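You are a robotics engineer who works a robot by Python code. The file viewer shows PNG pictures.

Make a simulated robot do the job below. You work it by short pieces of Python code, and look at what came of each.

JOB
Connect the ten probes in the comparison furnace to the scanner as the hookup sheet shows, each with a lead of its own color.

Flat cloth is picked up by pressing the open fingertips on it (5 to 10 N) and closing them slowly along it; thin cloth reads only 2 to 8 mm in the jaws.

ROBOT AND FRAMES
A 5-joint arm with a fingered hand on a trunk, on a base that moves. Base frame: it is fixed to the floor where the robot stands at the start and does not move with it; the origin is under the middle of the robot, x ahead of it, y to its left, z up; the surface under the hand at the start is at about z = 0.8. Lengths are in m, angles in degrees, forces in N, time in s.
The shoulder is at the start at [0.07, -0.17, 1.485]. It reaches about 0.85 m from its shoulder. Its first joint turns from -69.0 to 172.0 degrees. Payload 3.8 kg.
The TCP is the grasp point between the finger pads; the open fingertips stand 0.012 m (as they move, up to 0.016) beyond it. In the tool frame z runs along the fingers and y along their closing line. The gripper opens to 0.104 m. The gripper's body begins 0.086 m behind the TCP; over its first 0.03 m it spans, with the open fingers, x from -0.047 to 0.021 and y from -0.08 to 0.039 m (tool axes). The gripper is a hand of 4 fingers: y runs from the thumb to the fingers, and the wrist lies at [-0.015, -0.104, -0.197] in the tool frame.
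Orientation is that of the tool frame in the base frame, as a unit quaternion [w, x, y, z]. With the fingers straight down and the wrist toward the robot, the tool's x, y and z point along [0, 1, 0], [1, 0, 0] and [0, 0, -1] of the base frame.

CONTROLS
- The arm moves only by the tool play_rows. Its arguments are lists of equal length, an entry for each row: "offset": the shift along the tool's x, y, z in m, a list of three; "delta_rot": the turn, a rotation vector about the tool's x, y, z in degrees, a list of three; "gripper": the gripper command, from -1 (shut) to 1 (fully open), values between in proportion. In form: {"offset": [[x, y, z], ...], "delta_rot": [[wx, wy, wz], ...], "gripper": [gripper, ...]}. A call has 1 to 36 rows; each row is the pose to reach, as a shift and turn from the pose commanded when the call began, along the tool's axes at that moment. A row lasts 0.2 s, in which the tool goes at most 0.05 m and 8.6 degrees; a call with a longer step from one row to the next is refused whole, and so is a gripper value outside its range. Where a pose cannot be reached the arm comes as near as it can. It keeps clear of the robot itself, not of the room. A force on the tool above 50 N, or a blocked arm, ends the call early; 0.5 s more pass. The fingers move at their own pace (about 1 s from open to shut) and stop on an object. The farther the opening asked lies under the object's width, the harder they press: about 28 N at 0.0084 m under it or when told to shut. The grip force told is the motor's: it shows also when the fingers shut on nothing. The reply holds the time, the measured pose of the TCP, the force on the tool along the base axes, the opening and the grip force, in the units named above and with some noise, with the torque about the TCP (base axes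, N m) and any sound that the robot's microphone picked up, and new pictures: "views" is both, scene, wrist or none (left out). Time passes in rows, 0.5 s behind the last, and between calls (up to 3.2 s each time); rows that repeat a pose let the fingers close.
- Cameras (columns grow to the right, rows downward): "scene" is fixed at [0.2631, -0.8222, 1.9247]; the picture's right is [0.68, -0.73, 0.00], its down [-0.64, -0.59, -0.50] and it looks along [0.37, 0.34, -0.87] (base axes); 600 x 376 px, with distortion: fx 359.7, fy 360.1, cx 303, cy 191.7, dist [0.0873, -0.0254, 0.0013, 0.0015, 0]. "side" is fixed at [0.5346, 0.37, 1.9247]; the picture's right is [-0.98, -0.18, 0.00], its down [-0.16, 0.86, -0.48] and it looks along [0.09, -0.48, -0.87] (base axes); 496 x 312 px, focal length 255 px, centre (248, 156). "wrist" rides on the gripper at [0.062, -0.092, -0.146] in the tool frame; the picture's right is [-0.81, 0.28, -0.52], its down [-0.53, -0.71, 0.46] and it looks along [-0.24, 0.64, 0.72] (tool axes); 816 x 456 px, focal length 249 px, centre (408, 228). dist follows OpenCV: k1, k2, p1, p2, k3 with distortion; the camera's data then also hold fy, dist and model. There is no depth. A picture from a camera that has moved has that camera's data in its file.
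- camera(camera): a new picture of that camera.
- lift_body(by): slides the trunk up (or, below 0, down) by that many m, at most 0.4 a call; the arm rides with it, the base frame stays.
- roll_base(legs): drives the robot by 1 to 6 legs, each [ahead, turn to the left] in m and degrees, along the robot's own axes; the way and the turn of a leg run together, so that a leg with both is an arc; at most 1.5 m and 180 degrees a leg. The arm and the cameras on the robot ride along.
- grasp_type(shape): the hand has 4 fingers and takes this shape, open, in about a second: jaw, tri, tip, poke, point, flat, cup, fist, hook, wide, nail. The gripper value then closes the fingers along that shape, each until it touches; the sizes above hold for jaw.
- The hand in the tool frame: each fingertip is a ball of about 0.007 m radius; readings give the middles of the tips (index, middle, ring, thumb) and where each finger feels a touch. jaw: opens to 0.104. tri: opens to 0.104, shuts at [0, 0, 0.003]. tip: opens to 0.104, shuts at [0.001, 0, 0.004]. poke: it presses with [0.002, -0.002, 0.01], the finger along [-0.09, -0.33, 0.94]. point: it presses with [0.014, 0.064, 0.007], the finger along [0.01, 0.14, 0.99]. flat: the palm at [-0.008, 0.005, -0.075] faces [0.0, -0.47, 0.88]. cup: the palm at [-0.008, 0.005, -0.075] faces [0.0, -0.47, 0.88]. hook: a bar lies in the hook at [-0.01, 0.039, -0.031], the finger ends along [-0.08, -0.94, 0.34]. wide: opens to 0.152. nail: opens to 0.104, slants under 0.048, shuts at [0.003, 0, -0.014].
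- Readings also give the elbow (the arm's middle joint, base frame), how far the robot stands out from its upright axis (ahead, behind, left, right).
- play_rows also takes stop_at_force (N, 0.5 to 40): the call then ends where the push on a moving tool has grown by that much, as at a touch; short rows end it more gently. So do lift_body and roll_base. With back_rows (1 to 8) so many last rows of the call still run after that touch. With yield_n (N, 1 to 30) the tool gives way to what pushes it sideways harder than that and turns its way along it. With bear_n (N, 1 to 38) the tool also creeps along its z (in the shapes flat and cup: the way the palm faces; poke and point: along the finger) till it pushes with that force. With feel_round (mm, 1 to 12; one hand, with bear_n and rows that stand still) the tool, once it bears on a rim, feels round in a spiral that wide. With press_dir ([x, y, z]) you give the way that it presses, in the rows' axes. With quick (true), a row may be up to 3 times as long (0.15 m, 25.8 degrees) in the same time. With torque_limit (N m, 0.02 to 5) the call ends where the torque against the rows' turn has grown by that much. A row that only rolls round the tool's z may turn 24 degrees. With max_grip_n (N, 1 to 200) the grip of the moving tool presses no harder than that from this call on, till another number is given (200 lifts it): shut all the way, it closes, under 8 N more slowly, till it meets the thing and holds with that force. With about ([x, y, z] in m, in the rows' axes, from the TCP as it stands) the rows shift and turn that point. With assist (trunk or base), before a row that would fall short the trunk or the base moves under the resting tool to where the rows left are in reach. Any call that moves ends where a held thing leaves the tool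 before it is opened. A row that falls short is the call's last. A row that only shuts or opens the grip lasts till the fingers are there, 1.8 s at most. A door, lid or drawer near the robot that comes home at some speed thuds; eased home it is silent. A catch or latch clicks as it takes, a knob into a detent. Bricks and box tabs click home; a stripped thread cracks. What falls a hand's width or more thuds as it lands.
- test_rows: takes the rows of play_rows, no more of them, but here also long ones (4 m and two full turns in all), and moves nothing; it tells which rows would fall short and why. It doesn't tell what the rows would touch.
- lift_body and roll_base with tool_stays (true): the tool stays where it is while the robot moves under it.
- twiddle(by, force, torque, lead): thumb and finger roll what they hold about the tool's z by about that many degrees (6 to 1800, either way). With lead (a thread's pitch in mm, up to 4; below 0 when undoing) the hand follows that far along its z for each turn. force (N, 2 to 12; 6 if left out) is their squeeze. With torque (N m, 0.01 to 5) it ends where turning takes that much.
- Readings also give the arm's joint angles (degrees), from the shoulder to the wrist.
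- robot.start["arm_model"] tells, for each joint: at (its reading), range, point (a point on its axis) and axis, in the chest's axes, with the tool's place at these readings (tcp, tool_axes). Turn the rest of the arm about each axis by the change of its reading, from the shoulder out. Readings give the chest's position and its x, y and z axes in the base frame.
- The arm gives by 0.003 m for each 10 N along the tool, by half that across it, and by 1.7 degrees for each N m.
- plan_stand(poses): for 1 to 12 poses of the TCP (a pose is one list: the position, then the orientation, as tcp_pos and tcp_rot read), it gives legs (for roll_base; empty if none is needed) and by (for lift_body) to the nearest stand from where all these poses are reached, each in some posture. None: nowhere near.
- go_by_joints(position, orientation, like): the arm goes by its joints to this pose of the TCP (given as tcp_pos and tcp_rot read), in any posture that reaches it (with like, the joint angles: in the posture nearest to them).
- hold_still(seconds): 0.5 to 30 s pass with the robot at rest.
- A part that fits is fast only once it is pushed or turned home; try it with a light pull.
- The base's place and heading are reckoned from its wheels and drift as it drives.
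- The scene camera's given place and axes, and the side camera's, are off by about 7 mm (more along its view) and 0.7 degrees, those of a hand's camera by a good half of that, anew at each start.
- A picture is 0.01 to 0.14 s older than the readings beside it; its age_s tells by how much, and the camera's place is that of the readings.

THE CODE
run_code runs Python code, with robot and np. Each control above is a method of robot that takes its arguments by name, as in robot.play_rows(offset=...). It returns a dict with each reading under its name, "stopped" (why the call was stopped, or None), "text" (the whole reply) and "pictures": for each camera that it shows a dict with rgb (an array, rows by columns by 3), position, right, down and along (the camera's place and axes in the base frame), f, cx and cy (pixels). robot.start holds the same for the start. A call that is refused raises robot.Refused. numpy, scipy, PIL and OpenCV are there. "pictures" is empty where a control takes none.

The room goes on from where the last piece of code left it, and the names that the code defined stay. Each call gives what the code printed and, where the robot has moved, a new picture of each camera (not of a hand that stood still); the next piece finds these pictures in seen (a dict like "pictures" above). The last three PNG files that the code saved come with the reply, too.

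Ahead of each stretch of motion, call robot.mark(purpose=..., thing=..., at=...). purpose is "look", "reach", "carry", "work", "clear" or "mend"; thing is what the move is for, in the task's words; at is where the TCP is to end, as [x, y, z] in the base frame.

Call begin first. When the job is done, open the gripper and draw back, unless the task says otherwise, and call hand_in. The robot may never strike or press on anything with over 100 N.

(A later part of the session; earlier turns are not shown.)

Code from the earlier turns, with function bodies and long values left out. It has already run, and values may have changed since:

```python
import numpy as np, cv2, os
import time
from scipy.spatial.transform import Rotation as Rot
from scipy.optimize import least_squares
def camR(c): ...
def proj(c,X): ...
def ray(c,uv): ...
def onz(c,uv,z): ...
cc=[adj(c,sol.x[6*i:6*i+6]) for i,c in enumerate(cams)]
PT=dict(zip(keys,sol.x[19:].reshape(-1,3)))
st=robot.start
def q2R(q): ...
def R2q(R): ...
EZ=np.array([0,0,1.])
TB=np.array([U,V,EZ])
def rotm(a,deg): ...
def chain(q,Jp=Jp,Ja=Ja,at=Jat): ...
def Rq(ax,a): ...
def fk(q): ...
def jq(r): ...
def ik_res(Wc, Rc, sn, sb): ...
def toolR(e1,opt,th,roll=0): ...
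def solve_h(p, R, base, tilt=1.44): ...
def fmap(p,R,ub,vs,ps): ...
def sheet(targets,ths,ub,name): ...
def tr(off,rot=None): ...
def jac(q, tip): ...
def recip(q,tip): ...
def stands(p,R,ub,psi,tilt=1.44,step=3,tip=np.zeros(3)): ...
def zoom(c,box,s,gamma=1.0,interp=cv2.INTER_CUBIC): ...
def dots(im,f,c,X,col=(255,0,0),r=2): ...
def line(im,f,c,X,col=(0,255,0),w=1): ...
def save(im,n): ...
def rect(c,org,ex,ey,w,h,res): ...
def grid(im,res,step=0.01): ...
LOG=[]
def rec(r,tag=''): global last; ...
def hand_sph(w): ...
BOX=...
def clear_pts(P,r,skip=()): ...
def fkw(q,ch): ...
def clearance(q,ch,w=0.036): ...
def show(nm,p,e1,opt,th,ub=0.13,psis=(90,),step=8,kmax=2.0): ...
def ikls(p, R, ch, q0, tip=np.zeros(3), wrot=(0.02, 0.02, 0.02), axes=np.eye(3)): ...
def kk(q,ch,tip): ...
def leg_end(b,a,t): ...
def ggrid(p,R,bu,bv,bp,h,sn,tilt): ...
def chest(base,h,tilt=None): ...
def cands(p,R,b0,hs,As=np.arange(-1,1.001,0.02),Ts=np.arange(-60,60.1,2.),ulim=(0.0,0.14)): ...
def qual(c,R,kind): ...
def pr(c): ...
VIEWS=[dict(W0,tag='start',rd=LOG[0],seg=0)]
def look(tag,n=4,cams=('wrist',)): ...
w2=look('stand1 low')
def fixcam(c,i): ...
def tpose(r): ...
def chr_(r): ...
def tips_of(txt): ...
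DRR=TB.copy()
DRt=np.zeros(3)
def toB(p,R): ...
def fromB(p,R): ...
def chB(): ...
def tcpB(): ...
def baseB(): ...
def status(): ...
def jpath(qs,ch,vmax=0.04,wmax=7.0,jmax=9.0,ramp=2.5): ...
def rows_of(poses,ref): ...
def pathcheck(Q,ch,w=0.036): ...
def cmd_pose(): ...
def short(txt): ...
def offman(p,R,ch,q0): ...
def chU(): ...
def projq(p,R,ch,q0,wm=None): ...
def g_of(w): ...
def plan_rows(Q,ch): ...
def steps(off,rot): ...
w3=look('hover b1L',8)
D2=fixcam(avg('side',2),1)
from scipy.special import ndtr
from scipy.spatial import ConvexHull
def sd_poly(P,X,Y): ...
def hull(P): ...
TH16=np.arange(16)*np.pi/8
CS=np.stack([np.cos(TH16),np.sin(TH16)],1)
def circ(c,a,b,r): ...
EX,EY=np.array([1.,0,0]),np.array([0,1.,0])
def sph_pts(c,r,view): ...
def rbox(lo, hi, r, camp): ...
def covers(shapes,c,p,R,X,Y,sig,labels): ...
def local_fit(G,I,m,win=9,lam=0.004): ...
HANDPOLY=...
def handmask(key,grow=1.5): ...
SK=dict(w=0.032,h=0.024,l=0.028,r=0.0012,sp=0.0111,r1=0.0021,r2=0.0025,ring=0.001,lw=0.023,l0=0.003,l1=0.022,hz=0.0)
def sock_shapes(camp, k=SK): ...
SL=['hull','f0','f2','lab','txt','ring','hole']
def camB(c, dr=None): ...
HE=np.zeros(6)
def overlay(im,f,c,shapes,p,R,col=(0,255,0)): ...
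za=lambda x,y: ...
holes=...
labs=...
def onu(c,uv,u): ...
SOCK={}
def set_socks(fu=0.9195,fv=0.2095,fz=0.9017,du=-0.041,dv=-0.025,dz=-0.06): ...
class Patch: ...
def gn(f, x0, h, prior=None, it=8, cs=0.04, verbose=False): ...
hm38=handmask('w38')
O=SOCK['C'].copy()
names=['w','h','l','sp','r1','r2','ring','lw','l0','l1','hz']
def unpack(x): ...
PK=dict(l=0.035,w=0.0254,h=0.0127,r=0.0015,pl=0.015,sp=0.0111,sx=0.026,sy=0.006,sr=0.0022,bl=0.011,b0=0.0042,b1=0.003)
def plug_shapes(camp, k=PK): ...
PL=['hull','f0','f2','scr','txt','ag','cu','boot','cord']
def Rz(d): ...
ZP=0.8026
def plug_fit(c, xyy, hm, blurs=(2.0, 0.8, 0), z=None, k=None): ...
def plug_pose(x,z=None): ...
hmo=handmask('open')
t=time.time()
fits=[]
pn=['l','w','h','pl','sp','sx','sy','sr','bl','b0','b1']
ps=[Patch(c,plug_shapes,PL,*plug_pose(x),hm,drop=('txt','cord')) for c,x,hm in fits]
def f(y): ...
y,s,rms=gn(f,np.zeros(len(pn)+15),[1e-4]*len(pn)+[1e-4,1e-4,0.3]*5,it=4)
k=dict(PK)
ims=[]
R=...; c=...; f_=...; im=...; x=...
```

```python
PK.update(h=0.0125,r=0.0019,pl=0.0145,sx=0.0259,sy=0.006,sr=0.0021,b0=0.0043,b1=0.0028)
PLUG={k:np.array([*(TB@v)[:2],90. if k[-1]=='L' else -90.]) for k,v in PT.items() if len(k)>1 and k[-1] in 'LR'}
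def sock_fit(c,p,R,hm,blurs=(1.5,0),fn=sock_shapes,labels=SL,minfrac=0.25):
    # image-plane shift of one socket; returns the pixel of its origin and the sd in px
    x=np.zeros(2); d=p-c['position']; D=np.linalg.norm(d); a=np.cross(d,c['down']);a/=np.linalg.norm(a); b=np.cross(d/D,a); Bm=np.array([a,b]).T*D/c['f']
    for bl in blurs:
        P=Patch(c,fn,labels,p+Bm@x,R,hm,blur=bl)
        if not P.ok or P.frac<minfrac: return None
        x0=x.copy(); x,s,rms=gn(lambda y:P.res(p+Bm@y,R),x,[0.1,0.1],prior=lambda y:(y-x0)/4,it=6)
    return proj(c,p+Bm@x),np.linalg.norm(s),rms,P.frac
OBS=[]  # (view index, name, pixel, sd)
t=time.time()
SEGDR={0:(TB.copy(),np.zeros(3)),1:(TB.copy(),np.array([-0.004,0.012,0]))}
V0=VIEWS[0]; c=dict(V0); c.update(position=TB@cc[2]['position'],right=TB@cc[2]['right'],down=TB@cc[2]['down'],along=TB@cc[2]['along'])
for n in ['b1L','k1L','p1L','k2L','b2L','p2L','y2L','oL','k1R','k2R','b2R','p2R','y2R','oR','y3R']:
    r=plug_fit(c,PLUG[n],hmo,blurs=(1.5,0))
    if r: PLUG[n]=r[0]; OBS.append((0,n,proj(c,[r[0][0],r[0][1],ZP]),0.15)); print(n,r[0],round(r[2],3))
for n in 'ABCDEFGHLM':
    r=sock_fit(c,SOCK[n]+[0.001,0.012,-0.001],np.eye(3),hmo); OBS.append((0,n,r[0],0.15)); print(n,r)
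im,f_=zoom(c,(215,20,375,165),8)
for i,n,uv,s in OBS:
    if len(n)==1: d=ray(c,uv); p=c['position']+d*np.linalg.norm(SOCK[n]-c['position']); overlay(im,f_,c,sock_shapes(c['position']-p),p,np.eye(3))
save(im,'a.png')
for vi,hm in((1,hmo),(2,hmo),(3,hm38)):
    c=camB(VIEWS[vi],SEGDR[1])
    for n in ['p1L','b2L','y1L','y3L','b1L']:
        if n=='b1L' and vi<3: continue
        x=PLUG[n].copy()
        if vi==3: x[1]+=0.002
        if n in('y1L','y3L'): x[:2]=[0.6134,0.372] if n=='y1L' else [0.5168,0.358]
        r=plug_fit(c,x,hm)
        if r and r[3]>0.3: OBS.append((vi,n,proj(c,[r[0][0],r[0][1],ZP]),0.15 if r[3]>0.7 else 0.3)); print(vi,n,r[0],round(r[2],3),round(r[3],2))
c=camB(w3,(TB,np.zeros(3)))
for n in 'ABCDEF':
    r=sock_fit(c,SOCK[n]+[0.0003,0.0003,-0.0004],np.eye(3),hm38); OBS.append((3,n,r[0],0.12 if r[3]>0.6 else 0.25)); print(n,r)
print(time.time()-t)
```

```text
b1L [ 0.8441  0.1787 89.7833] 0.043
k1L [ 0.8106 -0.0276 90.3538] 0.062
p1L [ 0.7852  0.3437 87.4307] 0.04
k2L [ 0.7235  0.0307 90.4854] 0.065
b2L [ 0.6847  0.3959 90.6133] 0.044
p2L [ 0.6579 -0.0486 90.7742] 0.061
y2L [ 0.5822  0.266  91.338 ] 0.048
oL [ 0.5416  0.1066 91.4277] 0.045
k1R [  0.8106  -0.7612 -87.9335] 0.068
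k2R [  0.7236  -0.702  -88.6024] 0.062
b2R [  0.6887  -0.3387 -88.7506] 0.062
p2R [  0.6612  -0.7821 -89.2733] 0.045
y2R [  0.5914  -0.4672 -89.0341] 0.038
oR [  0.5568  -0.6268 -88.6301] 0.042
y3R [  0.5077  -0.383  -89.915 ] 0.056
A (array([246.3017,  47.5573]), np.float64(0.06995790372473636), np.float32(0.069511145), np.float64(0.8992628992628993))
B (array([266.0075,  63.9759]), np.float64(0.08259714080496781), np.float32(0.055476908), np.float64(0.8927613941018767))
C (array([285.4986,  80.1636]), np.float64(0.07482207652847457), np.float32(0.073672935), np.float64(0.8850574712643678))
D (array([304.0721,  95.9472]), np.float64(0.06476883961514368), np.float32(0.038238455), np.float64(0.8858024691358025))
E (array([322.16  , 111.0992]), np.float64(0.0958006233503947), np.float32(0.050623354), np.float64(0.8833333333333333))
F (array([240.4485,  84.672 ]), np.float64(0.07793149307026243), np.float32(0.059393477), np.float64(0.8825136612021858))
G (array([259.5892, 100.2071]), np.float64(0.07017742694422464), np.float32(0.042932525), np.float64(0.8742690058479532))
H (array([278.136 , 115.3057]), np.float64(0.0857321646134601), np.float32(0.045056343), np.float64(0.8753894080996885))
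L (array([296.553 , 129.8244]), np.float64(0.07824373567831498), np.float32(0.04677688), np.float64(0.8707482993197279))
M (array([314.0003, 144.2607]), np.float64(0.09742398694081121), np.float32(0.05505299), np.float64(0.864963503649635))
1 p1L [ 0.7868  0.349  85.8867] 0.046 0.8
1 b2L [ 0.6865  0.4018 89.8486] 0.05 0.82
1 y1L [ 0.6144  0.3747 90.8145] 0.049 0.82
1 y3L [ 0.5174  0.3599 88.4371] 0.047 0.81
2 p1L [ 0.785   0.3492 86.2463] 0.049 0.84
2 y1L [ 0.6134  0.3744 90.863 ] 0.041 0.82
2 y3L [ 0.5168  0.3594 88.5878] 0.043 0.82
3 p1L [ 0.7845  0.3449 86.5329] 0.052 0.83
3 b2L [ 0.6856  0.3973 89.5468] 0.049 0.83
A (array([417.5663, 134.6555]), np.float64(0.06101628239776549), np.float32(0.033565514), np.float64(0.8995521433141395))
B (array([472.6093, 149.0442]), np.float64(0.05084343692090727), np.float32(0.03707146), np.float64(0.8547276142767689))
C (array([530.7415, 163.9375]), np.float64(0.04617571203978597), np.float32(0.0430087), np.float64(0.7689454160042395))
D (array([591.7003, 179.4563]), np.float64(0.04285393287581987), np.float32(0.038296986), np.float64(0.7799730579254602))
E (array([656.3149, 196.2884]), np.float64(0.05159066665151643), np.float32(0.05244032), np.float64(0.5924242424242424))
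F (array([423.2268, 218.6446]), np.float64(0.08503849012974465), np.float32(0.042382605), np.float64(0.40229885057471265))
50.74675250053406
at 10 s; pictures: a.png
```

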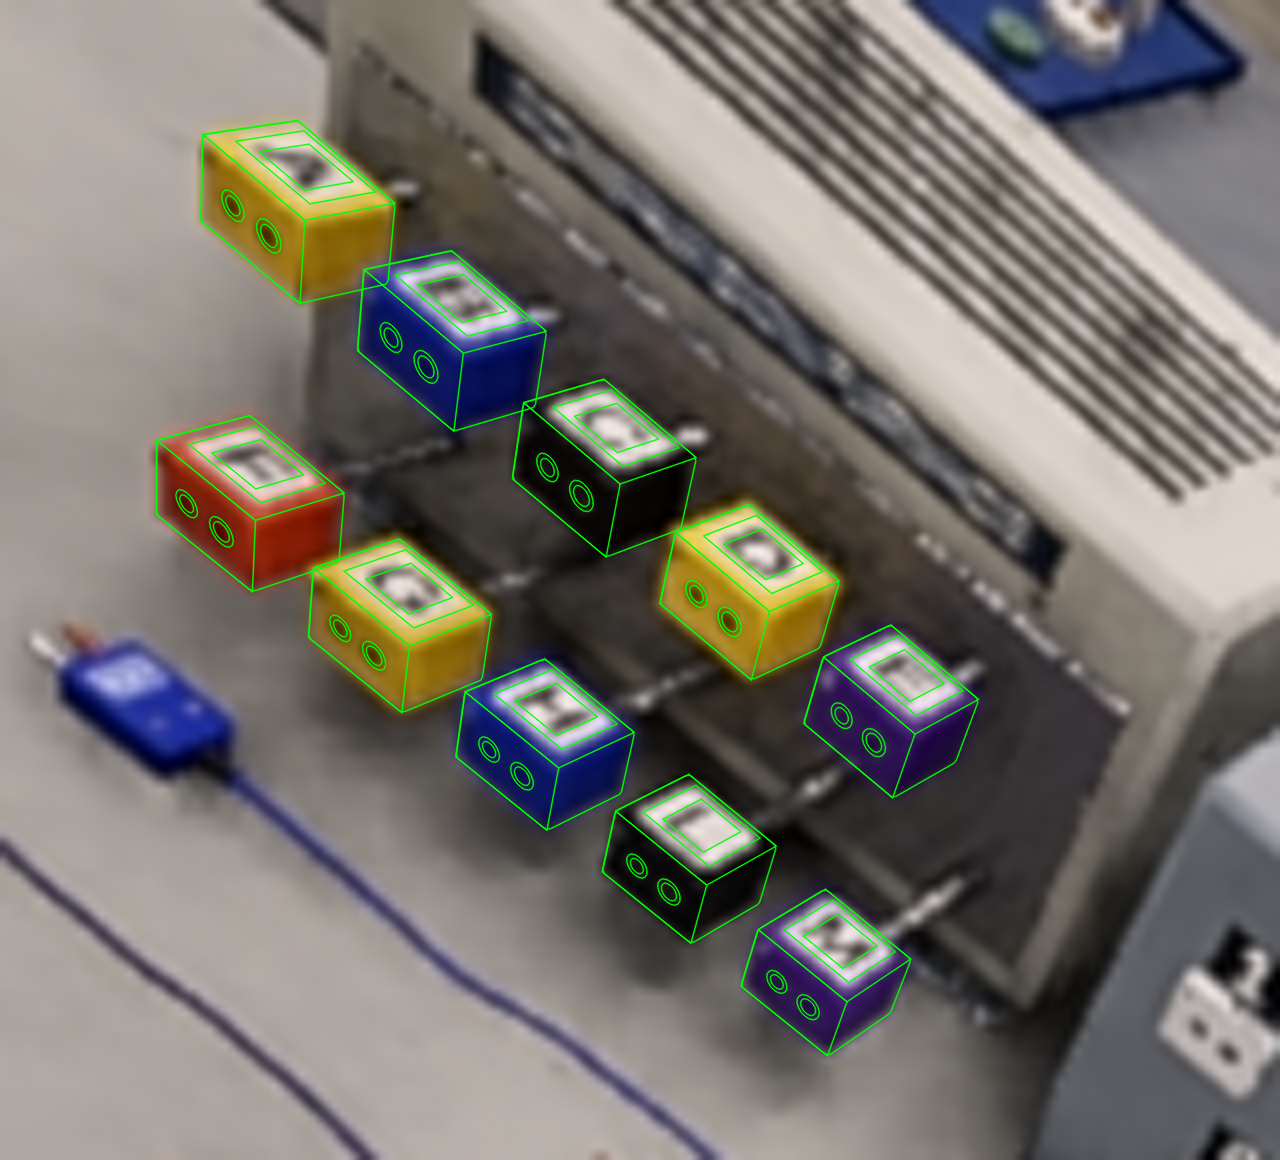

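```python
pp=[robot.camera(camera='wrist')['pictures']['wrist'] for i in range(6)]
print(np.array([np.r_[p['position'],p['right'],p['along']] for p in pp]), w3['position'])
def seg_tf(x):
    A=rotm(EZ,x[2]); piv=np.array([0.9,0,0]); return A@TB, piv-A@piv+[x[0],x[1],0]
GEO=dict(fz=0.9015,du=-0.041,dv=-0.025,dz=-0.06,zp=0.8026,su=0.917,sv=-0.110,sz=0.9015,sa=0.0,sdv=-0.025,sdz=-0.06)
GSD=dict(fz=0.01,du=0.003,dv=0.001,dz=0.002,zp=0.01,su=0.02,sv=0.02,sz=0.01,sa=1.0,sdv=0.001,sdz=0.002)
def socks_of(g):
    S={}
    for i,k in enumerate('ABCDE'): S[k]=np.array([0.9205,0.2205-0.05*i,g['fz']])
    for i,k in enumerate('FGHLM'): S[k]=np.array([0.9205+g['du'],0.2205+g['dv']-0.05*i,g['fz']+g['dz']])
    for i in range(10): S[str(i+1)]=np.array([g['su'],g['sv'],g['sz']])+Rz(g['sa'])@[0,-0.05*(i%5)+g['sdv']*(i//5),g['sdz']*(i//5)]
    return S
SEGX={0:np.zeros(3),1:np.array([-0.002,0.012,0])}; PTS={}
G0=dict(GEO); HE0=np.zeros(6); VN={}
def cam_with(c,he,sx,vn):
    Rm=camR(c).T; pos=c['position']+Rm@he[:3]+vn[:3]; Rm=Rot.from_rotvec(vn[3:]).as_matrix()@Rm@Rot.from_rotvec(he[3:6]).as_matrix()
    A,t=seg_tf(sx); q=dict(c); q['position']=A@pos+t; q['right'],q['down'],q['along']=(A@Rm).T; return q
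def bundle(verbose=True):
    global HE,SOCK,ZP,DRR,DRt
    gk=list(GEO); vs=sorted({o[0] for o in OBS}); sg=sorted({VIEWS[v]['seg'] for v in vs}); pn=sorted({o[1] for o in OBS if o[1] not in socks_of(GEO)})
    for s in sg: SEGX.setdefault(s,SEGX[max(k for k in SEGX if k<=s)].copy())
    for n in pn:
        if n not in PTS: PTS[n]=PLUG[n.split('#')[0]][:2].copy()
    x0=np.r_[HE,[GEO[k] for k in gk],np.ravel([SEGX[s] for s in sg]),np.ravel([VN.get(v,np.zeros(6)) for v in vs]),np.ravel([PTS[n] for n in pn])]
    def un(x):
        i=6+len(gk); j=i+3*len(sg); k=j+6*len(vs)
        return x[:6],dict(zip(gk,x[6:i])),dict(zip(sg,x[i:j].reshape(-1,3))),dict(zip(vs,x[j:k].reshape(-1,6))),dict(zip(pn,x[k:].reshape(-1,2)))
    byv={v:[o for o in OBS if o[0]==v] for v in vs}
    def f(x,full=False):
        he,g,sx,vn,pt=un(x); S=socks_of(g); S.update({n:np.r_[p,g['zp']] for n,p in pt.items()}); r=[];rep=[]
        for v in vs:
            c=cam_with(VIEWS[v],he,sx[VIEWS[v]['seg']],vn[v]); e=proj(c,np.array([S[o[1]] for o in byv[v]]))-np.array([o[2] for o in byv[v]])
            r.append((e/np.array([o[3] for o in byv[v]])[:,None]).ravel()); rep.append((v,e)); r.append(vn[v]/np.r_[[0.0005]*3,[0.0012]*3])
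        r.append(he/np.r_[0.002,0.002,0.004,[0.005]*3]); r.append(np.array([(g[k]-G0[k])/GSD[k] for k in gk]))
        for a,b in zip(sg[:-1],sg[1:]): r.append((sx[a]-sx[b])/[0.02,0.02,1.5])
        return rep if full else np.concatenate(r)
    s=least_squares(f,x0,x_scale='jac',loss='soft_l1',f_scale=2.0)
    he,g,sx,vn,pt=un(s.x); HE=he.copy(); GEO.update(g); SEGX.update(sx); VN.update(vn); PTS.update(pt); SOCK=socks_of(GEO); ZP=GEO['zp']
    sd_=np.sqrt(np.diag(np.linalg.pinv(s.jac.T@s.jac)))
    if verbose:
        print('cost',round(s.cost,1),'HE',HE*1000,'sd',(sd_[:6]*1000).round(2)); print({k:(round(float(v),4),round(float(e),4)) for (k,v),e in zip(GEO.items(),sd_[6:])})
        for v,e in f(s.x,True)[-6:]: print(v,VIEWS[v]['tag'],'seg',SEGX[VIEWS[v]['seg']],'rms',np.sqrt((e**2).mean()).round(2),'max',np.abs(e).max().round(2),byv[v][np.abs(e).max(1).argmax()][1],(VN[v]*1000).round(1))
OBS=[o for o in OBS if o[0]!=0 or len(o[1])==1 or o[1] in('p1L','b2L','b1L')]
bundle(); DRR,DRt=seg_tf(SEGX[1]); status(); print(PTS)
```

```text
[[ 0.737   0.0788  1.0201  0.1468 -0.9832  0.1079  0.6303  0.0089 -0.7763]
 [ 0.737   0.0788  1.0201  0.1468 -0.9832  0.1079  0.6303  0.0089 -0.7763]
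 [ 0.737   0.0788  1.0201  0.1468 -0.9832  0.1079  0.6303  0.0089 -0.7763]
 [ 0.737   0.0788  1.0201  0.1468 -0.9832  0.1079  0.6303  0.0089 -0.7763]
 [ 0.737   0.0788  1.0201  0.1468 -0.9832  0.1079  0.6303  0.0089 -0.7763]
 [ 0.737   0.0788  1.0201  0.1468 -0.9832  0.1079  0.6303  0.0089 -0.7763]] [0.737  0.0788 1.0201]
cost 12.3 HE [-0.2179  0.4525 -0.8459  2.2756 -4.8193  1.3537] sd [1.21 1.21 3.05 3.04 2.99 2.98]
{'fz': (0.9015, 0.0031), 'du': (-0.0399, 0.0005), 'dv': (-0.0251, 0.0003), 'dz': (-0.0602, 0.0005), 'zp': (0.8002, 0.0031), 'su': (0.917, 0.02), 'sv': (-0.11, 0.02), 'sz': (0.9015, 0.01), 'sa': (0.0, 1.0), 'sdv': (-0.025, 0.001), 'sdz': (-0.06, 0.002)}
0 start seg [-0.0008 -0.0003 -0.1499] rms 0.08 max 0.19 C [-0.  -0.  -0.1 -0.2  0.2 -0. ]
1 stand1 high seg [0.0026 0.0094 0.6305] rms 0.08 max 0.17 b2L [-0.  -0.2 -0.1 -0.5  0.2  0.5]
2 stand1 low seg [0.0026 0.0094 0.6305] rms 0.07 max 0.13 p1L [-0.   0.1  0.5  0.1 -0.6 -1.2]
3 hover b1L seg [0.0026 0.0094 0.6305] rms 0.13 max 0.43 E [ 0.1  0.1 -0.2  1.1 -0.8  0.4]
tcpB [0.8078 0.1886 0.8595] q [-42.   68.4  93.7 -31.2 132.6] F [-0.5515  0.3253 -0.3   ] w 0.0384 ff 0.1 base [ 0.129  0.098 67.331] tilt [ 2.08 -0.86] stop None
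{'b1L': array([0.8463, 0.1796]), 'b2L': array([0.6863, 0.3973]), 'p1L': array([0.7875, 0.3454]), 'y1L': array([0.6145, 0.3687]), 'y3L': array([0.5174, 0.3524])}
at 10 s; pictures: none, as the robot has not moved
```

```python
def camT(c):
    # the hand camera in the tool frame
    p,R=tpose(c['rd']); q=camB(c,(R.T,-R.T@p)); return q
ct=camT(w3); print(ct['position'],camR(ct))
zb=lambda x,y:(370+x/7,160+y/7)
for uv in[(305,605),(375,535),(420,465),(470,390),(540,290),(620,200),(632,105),(700,35)]:
    print(uv,onu(ct,zb(*uv),0.003),onu(ct,zb(*uv),0.02))
def fixB(c,i):
    q=dict(c); A,t=seg_tf(SEGX[0]); t=t+np.array([0.0,-0.001,-0.002])
    q['position']=A@cc[i]['position']+t
    for k in('right','down','along'): q[k]=A@cc[i][k]
    return q
Db=fixB(D2,1); p,R=tcpB()
im,f_=zoom(Db,(175,165,230,225),20,0.6)
for y in np.arange(-0.04,0.061,0.01): line(im,f_,Db,p+np.array([[0.006,y,-0.1],[0.006,y,0]])@R.T,(255,255,0) if abs(y)<1e-6 or abs(y-.04)<1e-6 else (0,120,255))
for z in np.arange(-0.1,0.01,0.02): line(im,f_,Db,p+np.array([[0.006,-0.04,z],[0.006,0.06,z]])@R.T,(0,120,255))
dots(im,f_,Db,p+np.array(last['fingertips'])@R.T,r=4)
for n in 'FGH': overlay(im,f_,Db,sock_shapes(Db['position']-SOCK[n]),SOCK[n],np.eye(3))
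save(im,'a.png')
im,f_=zoom(ct,(370,150,530,340),6,0.6); dots(im,f_,ct,np.array(last['fingertips']),r=4)
for i in(0,3): 
    tpp=np.array(last['fingertips'][i]); line(im,f_,ct,sph_pts(tpp,0.0076,(tpp-ct['position'])/np.linalg.norm(tpp-ct['position'])))
save(im,'b.png')
c=camB(w3); print('p1 cord',[onz(c,uv,ZP-0.004)[:2] for uv in[(290,293),(340,320),(385,331),(420,343),(480,371)]])
```

```text
[ 0.0628 -0.0918 -0.1458] [[-0.814   0.2756 -0.5113]
 [-0.5295 -0.7139  0.4582]
 [-0.2388  0.6437  0.7271]]
(305, 605) [0.003  0.0287 0.0055] [ 0.02   -0.0055 -0.0375]
(375, 535) [ 0.003   0.032  -0.0077] [ 0.02   -0.0032 -0.0469]
(420, 465) [ 0.003   0.039  -0.0137] [ 0.02    0.0018 -0.0513]
(470, 390) [ 0.003   0.0463 -0.0206] [ 0.02    0.007  -0.0562]
(540, 290) [ 0.003   0.0553 -0.0306] [ 0.02    0.0134 -0.0633]
(620, 200) [ 0.003   0.0599 -0.0429] [ 0.02    0.0168 -0.0722]
(632, 105) [ 0.003   0.08   -0.0406] [ 0.02    0.0311 -0.0705]
(700, 35) [ 0.003   0.0818 -0.0517] [ 0.02    0.0324 -0.0784]
p1 cord [array([0.7878, 0.2906]), array([0.7801, 0.2375]), array([0.7838, 0.1973]), array([0.784 , 0.1658]), array([0.7787, 0.1133])]
at 10 s; pictures: a.png, b.png
```

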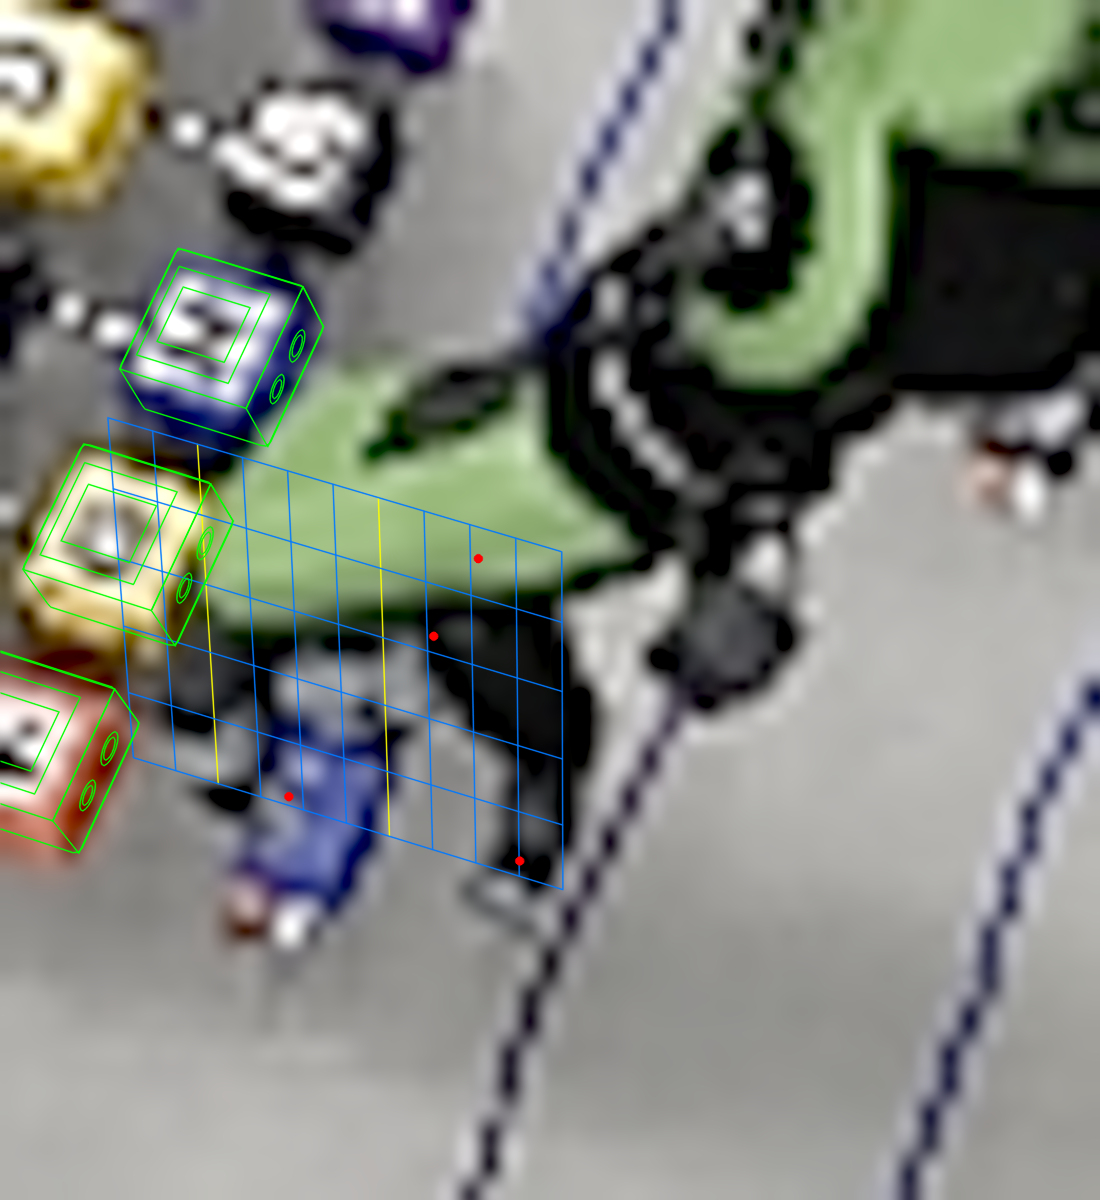

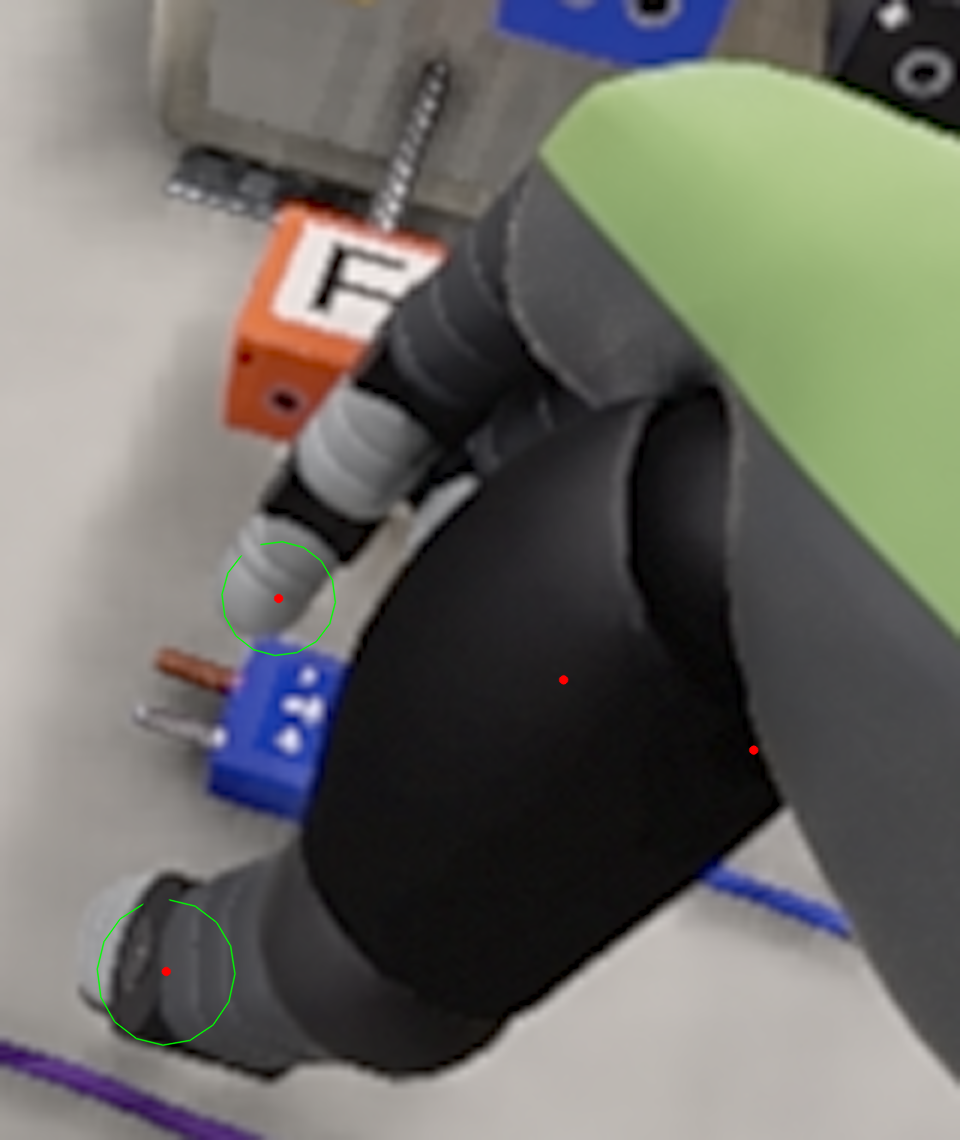

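```python
WM=0.8
def chR():
    ch=chB(); p,R=tcpB(); E,W,pp,RR=fkw(jq(last),ch); dR=R@RR.T
    return p+dR@(ch[0]-pp),dR@ch[1]
ch=chR()
for th in (15,18,21,24,27,30):
    for u in (0.834,):
        R=toolR((0,1,0),'L',th); q,e,rv=ikls(np.array([u,0.1767,0.8056]),R,ch,jq(last)); print(th,u,q.round(1),rv.round(2),kk(q,ch,np.zeros(3))[0].round(2))
```

```text
15 0.834 [-25.6  52.4  81.3 -36.  104.7] [ 1.28 -4.67 -0.49] [0.65 0.26 0.3 ]
18 0.834 [-26.7  53.   80.4 -31.9 107.8] [ 1.25 -3.78 -0.45] [0.69 0.36 0.19]
21 0.834 [-27.6  53.6  79.3 -28.  110.5] [ 1.05 -2.8  -0.39] [0.73 0.44 0.07]
24 0.834 [-28.3  53.9  78.  -24.2 113. ] [ 0.72 -1.76 -0.29] [ 0.78  0.51 -0.05]
27 0.834 [-28.7  54.1  76.6 -20.4 115.2] [ 0.3  -0.7  -0.14] [ 0.83  0.57 -0.16]
30 0.834 [-29.   54.2  75.  -16.6 117.2] [-0.16  0.37  0.09] [ 0.88  0.62 -0.28]
at 10 s; pictures: none, as the robot has not moved
```

```python
GW=0.038
def plan_rows(Q,ch,keep=1.0):
    cu=chU(); cp_=toB(*cmd_pose()); poses=[]; q0=jq(last); p0,R0=tcpB()
    qu=projq(p0,R0,cu,q0); dq=qu-q0; eq=projq(*cp_,cu,qu)-qu     # present miss, as joints
    p1,R1=fkw(qu+eq,cu)[2:]; dp=cp_[0]-p1; dr=Rot.from_matrix(cp_[1]@R1.T).as_rotvec()
    n=len(Q)
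    for i,x in enumerate(Q):
        qu=projq(*fkw(x,ch)[2:],cu,x+dq); dq=qu-x; a=keep+(1-keep)*(1-(i+1)/n)
        p,R=fkw(qu+a*eq,cu)[2:]; poses.append((p+a*dp,Rot.from_rotvec(a*dr).as_matrix()@R))
    return rows_of(poses,cp_)+(poses,)
def run(Q,ch,w=None,keep=1.0,tag='',hold=0,dry=False,**kw):
    global GW
    Q=np.array(list(Q)); off,rot,poses=plan_rows(Q,ch,keep); off+=[off[-1]]*hold; rot+=[rot[-1]]*hold; n=len(off)
    if w is None: ws=[GW]*n
    elif np.isscalar(w): ws=list(np.linspace(GW,w,n-hold+1)[1:])+[w]*hold
    else: ws=list(w)+[w[-1]]*(n-len(w))
    s=steps(off,rot); txt=tr(off,rot)['text']
    if 'every row' not in txt or s[0]>0.0495 or s[1]>8.5 or n>36: print('NOT RUN',n,s,txt); return None
    if dry: print('dry ok',n,s); return None
    r=rec(robot.play_rows(offset=off,delta_rot=rot,gripper=[g_of(x) for x in ws],**kw),tag); GW=ws[-1]
    p,R=tcpB(); pd,Rd=fkw(Q[-1],ch)[2:]
    print(f'[{tag}] {n} rows; miss mm',((p-pd)*1000).round(1),'deg',Rot.from_matrix(R@Rd.T).as_rotvec(degrees=True).round(2)); status()
    extra=[l for l in r['text'].split('\n') if l.split(':')[0] not in KNOWN]
    if extra: print(extra)
    return r
KNOWN=set(st.keys())|{"joints allow a turn about the tool's z of"}
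def mark(purpose,thing,p): robot.mark(purpose=purpose,thing=thing,at=[round(float(v),4) for v in fromB(np.array(p,float),np.eye(3))[0]])
ch=chR(); Rg=toolR((0,1,0),'L',25)
q1,e,rv=ikls(np.array([0.834,0.1785,0.846]),Rg,ch,jq(last)); print(q1,rv)
mark('reach','blue lead, left plug',[0.834,0.1785,0.806])
r=run(jpath([jq(last),q1],ch,vmax=0.015,ramp=1),ch,w=0.052,tag='align')
w4=look('align b1L')
c=camB(w4); im,f_=zoom(c,(350,130,530,340),6,0.7)
for n in 'FG': overlay(im,f_,c,sock_shapes(c['position']-SOCK[n]),SOCK[n],np.eye(3))
p,R=plug_pose([*PTS['b1L'],89.8]); overlay(im,f_,c,plug_shapes(R.T@(c['position']-p)),p,R); save(im,'a.png'); print(last['fingertips'])
```

```text
[-36.8874  63.8512  86.3192 -27.0667 125.9112] [ 0.4826 -0.7165  0.0111]
[align] 4 rows; miss mm [-0.3  2.8  1.1] deg [ 0.06 -0.26 -0.41]
tcpB [0.8337 0.1813 0.8471] q [-36.3  63.5  86.3 -27.6 125.4] F [-5.6144 -0.297   2.7   ] w 0.0479 ff 0.1 base [ 0.129  0.098 67.331] tilt [ 2.01 -0.85] stop None
['touch: [[0.0011, 0.0442, -0.0092], -, -, -]']
[[0.0004, 0.0294, 0.0047], [-0.0095, -0.0037, -0.0471], [-0.0249, -0.0067, -0.0568], [0.0002, -0.0335, 0.0034]]
at 11 s; pictures: scene, wrist, side, a.png
```

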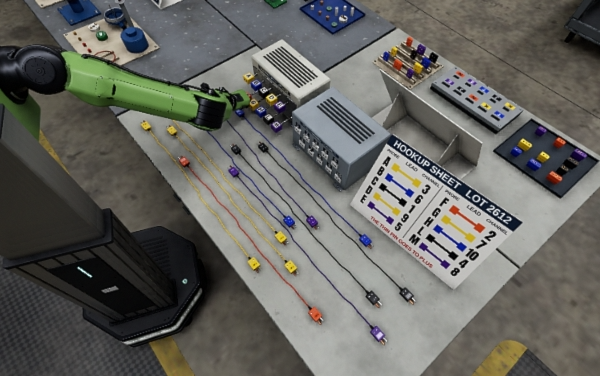

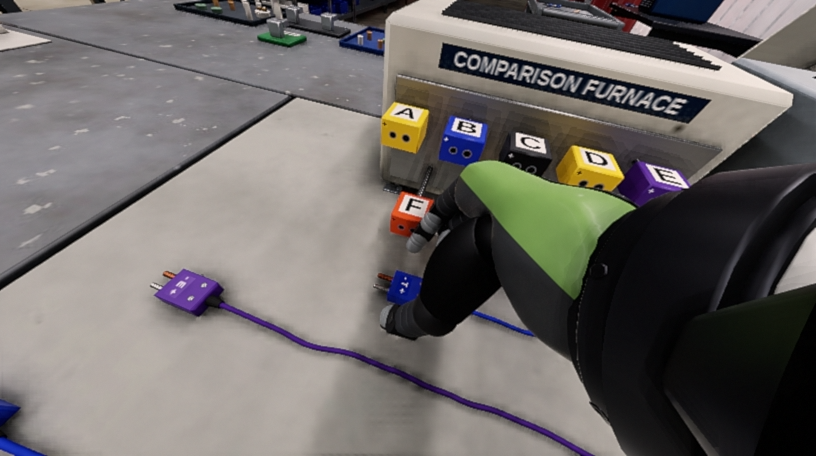

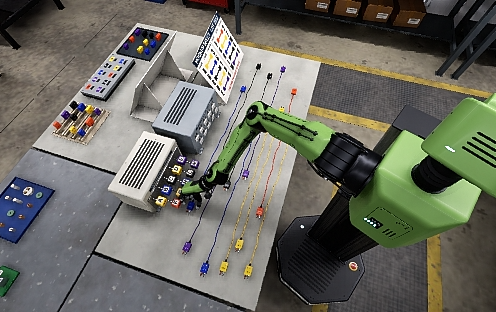

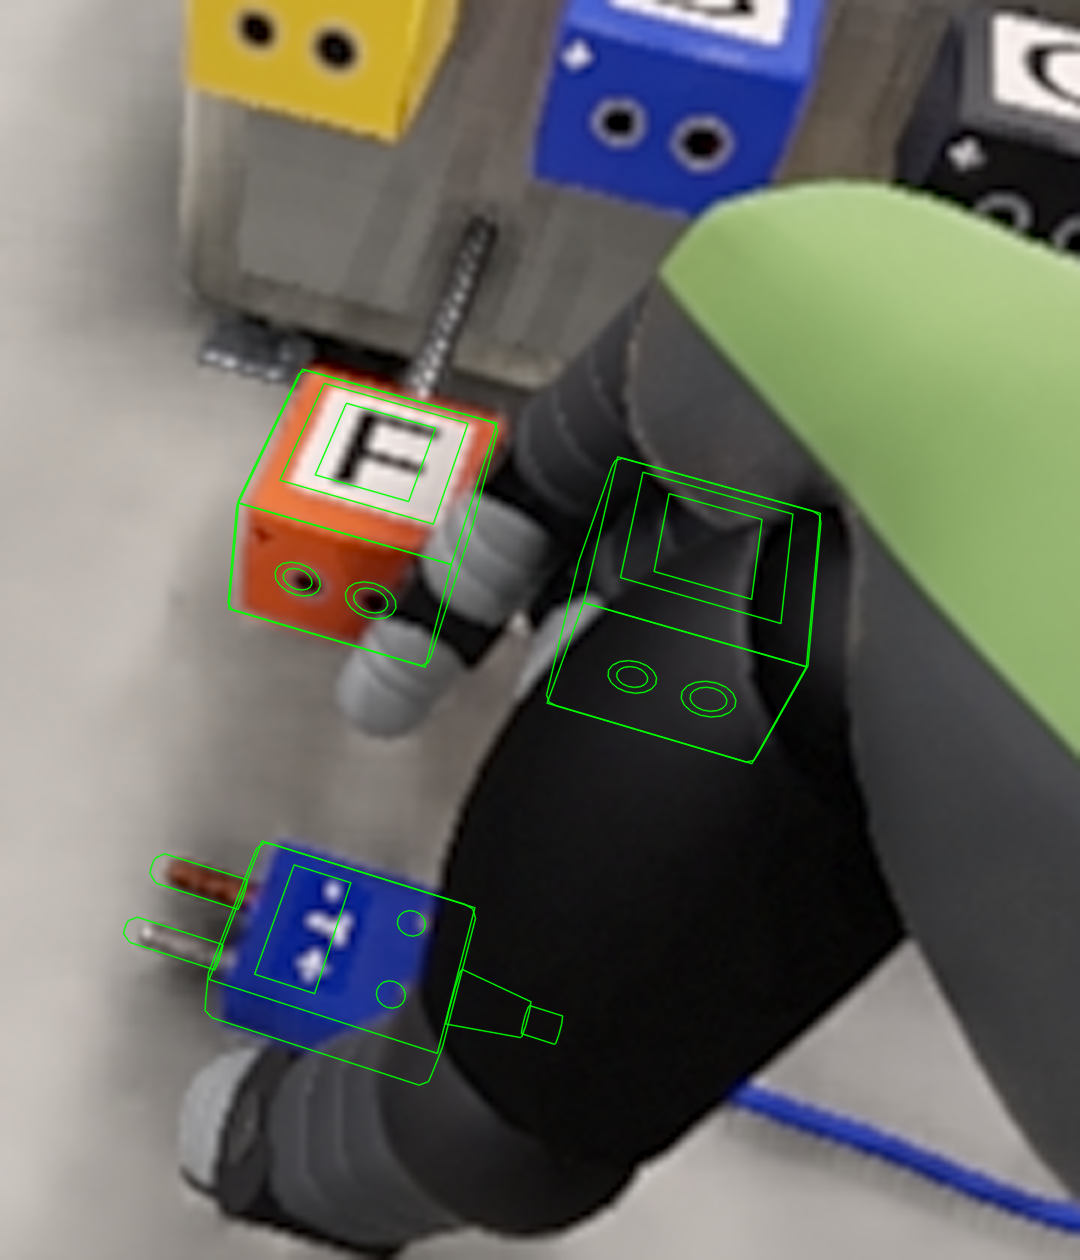

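```python
def hand_sph(w):
    yt=w/2+0.0076; s=(0.104-w)/0.06; S=[[0.0005,yt,0.0043,0.0076],[0,-yt,0.0031,0.0076]]
    S+=[[0.002,yt+0.007*s,-0.009,0.008],[0.005,yt+0.013*s-0.001,-0.02,0.008],[0.007,yt+0.017*s-0.003,-0.032,0.009],[0.009,0.5*(yt+0.017*s)+0.013,-0.048,0.009],[0.010,0.028,-0.066,0.012]]
    for x,dz in((-0.013,0),(-0.033,-0.005)):
        S+= [[x,0.028,-0.023+dz,0.009],[x,0.030,-0.042+dz,0.009],[x,0.028,-0.064+dz,0.012],[x+0.003,0.010,-0.030+dz,0.008]]
    for t,r in((0.2,0.008),(0.4,0.010),(0.6,0.012),(0.85,0.015)): S.append([0.002,-yt+(-0.03+yt)*t-0.014*np.sin(t*np.pi),0.003-0.095*t,r])
    for x in(0.005,-0.012,-0.029):
        for t in(0.2,0.5,0.8): S.append([x,0.025-0.08*t,-0.072-0.06*t,0.018])
    S+=[[-0.015,-0.06,-0.138,0.036],[-0.015,-0.104,-0.197,0.045],[0.066,-0.102,-0.157,0.024]]
    return np.array(S)
ZT=0.794
BOX.update(table=(0.455,2,-0.94,1.5,0,ZT),fl=(0.8805,0.98,-0.021,0.212,0.829,0.8535),fu=(0.9205,0.98,0.004,0.237,0.889,0.914))
c=camB(w4); r=plug_fit(c,[0.8463,0.1775,90],hm38); print(r)
ch=chR(); IT=np.array([0,0.058,0.0024])
def at_tip(P,R,tip,q0,ch,**k): return ikls(np.array(P)-R@tip,R,ch,q0,tip=tip,**k)
qa,e,rv=ikls(np.array([0.822,0.178,0.849]),Rg,ch,jq(last))
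qb,e,rv=at_tip([0.8695,0.1765,0.835],Rg,IT,qa,ch); print(qb,rv)
Q=jpath([jq(last),qa,qb],ch,vmax=0.008,ramp=1); print(len(Q))
n=len(Q); ws=[0.046,0.05]+list(np.linspace(0.06,0.104,n-2))
for q,w in zip(Q,ws): print(round(w,3),fkw(q,ch)[2],clearance(q,ch,w)[0])
```

```text
(array([ 0.8469,  0.1765, 91.2002]), array([0.0002, 0.0001, 0.5559]), np.float32(0.041826602), np.float64(0.27435387673956263))
[-38.4156  62.8159  88.9954 -29.2675 125.4963] [-0.4918  0.6976 -0.0905]
5
0.046 [0.8305 0.1804 0.8484] (np.float64(0.005479360161664464), 'fl', np.int64(0))
0.05 [0.8235 0.1787 0.8491] (np.float64(0.010625994572259368), 'fl', np.int64(0))
0.06 [0.8192 0.1757 0.8453] (np.float64(0.01049289887364157), 'fl', np.int64(0))
0.082 [0.8142 0.1751 0.8403] (np.float64(0.007065498907218755), 'fl', np.int64(0))
0.104 [0.8115 0.1756 0.8379] (np.float64(0.0012604800832439825), 'fl', np.int64(0))
at 11 s; pictures: none, as the robot has not moved
```

```python
mark('mend','blue lead, left plug',fkw(qb,ch)[2])
r=run(Q,ch,w=ws,tag='open wide',keep=0.0)
p,R=tcpB(); print('tips',p+np.array(last['fingertips'])[[0,3]]@R.T)
w5=look('wide b1L'); c=camB(w5); r=plug_fit(c,[0.8469,0.1765,90.5],hmo); print(r)
im,f_=zoom(c,(330,130,530,390),5,0.7)
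for n in 'FAB': overlay(im,f_,c,sock_shapes(c['position']-SOCK[n]),SOCK[n],np.eye(3))
p,R=plug_pose(r[0]); overlay(im,f_,c,plug_shapes(R.T@(c['position']-p)),p,R); save(im,'a.png')
```

```text
[open wide] 5 rows; miss mm [4.  0.1 1.7] deg [0.09 0.   0.07]
tcpB [0.8156 0.1757 0.8396] q [-38.4  63.1  88.6 -28.8 125.6] F [-0.2404  0.2687  0.2   ] w 0.0955 ff 0.1 base [ 0.129  0.098 67.331] tilt [ 2.06 -0.85] stop None
['touch: [[0.0026, 0.0614, 0.0068], -, -, -]']
tips [[0.8706 0.1771 0.8357]
 [0.757  0.1771 0.8391]]
(array([ 0.8477,  0.1777, 90.3043]), array([0.0001, 0.0001, 0.3178]), np.float32(0.039567553), np.float64(0.5793594306049822))
at 13 s; pictures: scene, wrist, side, a.png
```

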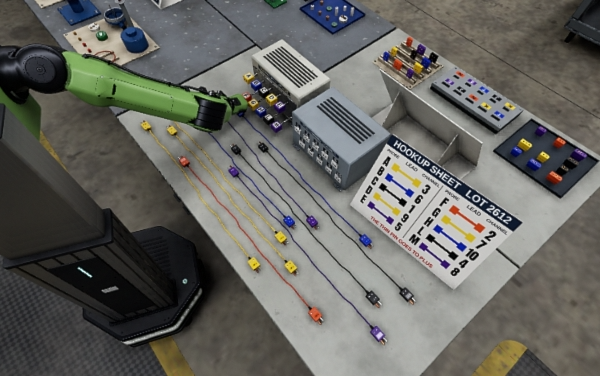

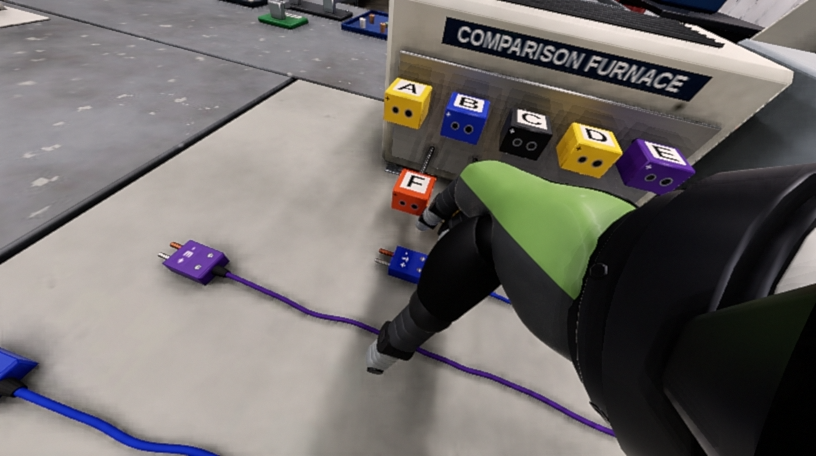

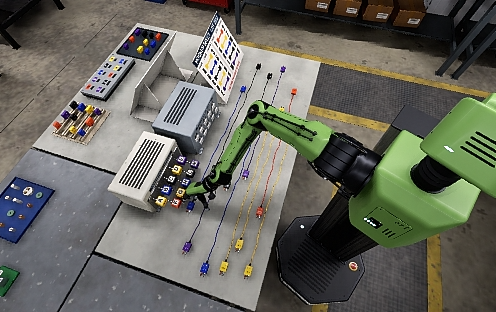

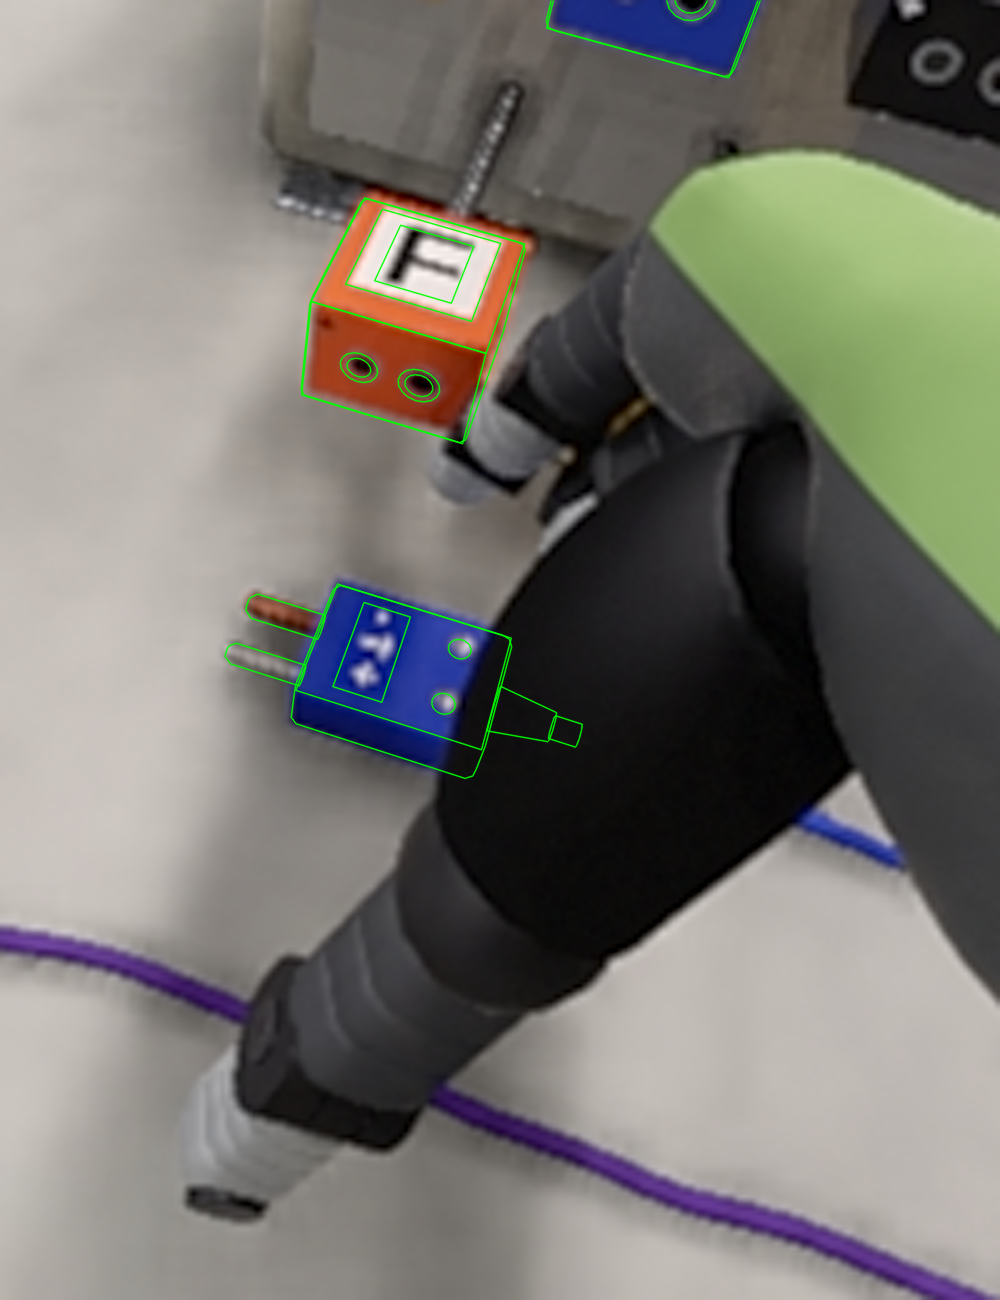

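```python
def mount_of(c,r):
    p,R=tpose(r); return R.T@(c['position']-p),R.T@camR(c).T
for c in VIEWS: m=mount_of(c,c['rd']); print(c['tag'],m[0],m[1][:,0],m[1][:,2])
print(mount_of(st['pictures']['wrist'],st))
print(LOG[-1]['text'])
```

```text
start [ 0.0623 -0.0913 -0.1454] [-0.8104  0.2736 -0.518 ] [-0.2448  0.6451  0.7238]
stand1 high [ 0.0603 -0.0928 -0.1446] [-0.8107  0.2745 -0.5172] [-0.2437  0.645   0.7243]
stand1 low [ 0.0614 -0.0916 -0.1431] [-0.8101  0.2737 -0.5185] [-0.2462  0.6439  0.7244]
hover b1L [ 0.0626 -0.0909 -0.1455] [-0.8122  0.2734 -0.5154] [-0.2439  0.6434  0.7256]
align b1L [ 0.0602 -0.0918 -0.1462] [-0.8097  0.2757 -0.5181] [-0.2435  0.6454  0.724 ]
wide b1L [ 0.0601 -0.0905 -0.1441] [-0.81    0.2755 -0.5177] [-0.2425  0.6465  0.7233]
(array([ 0.0623, -0.0913, -0.1454]), array([[-0.8104, -0.5322, -0.2448],
       [ 0.2736, -0.7134,  0.6451],
       [-0.518 ,  0.4559,  0.7238]]))
clock: 12.5
tcp_pos: [0.8297, 0.0595, 0.8396]
tcp_rot: [-0.144, 0.739, 0.639, 0.157]
wrist_force: [-0.2, 0.3, 0.2]
ft_torque: [0.02, 0.02, 0.02]
grip_width: 0.0955
finger_force: 0.1
shape: tip
fingertips: [[0.0, 0.0551, 0.0035], [-0.0095, -0.0037, -0.0471], [-0.0249, -0.0067, -0.0568], [0.0007, -0.0586, 0.0017]]
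touch: [[0.0026, 0.0614, 0.0068], -, -, -]
joint angles: [-38.4, 63.1, 0.0, 88.6, 0.0, -28.8, 125.6]
elbow: [0.5406, -0.1661, 1.2165]
joints allow a turn about the tool's z of: [0.0, 0.0]
trunk travel left (down, up): [-0.809, 0.131]
robot x, y, heading: [0.1389, 0.0797, 59.2]
stands out: [0.37, 0.272, 0.31, 0.665]
chest position: [0.1858, 0.0511, 1.3587]
chest axes: [[0.5117, 0.8592, -0.0002], [-0.8585, 0.5113, 0.0389], [0.0335, -0.0198, 0.9992]]
at 13 s; pictures: none, as the robot has not moved
```

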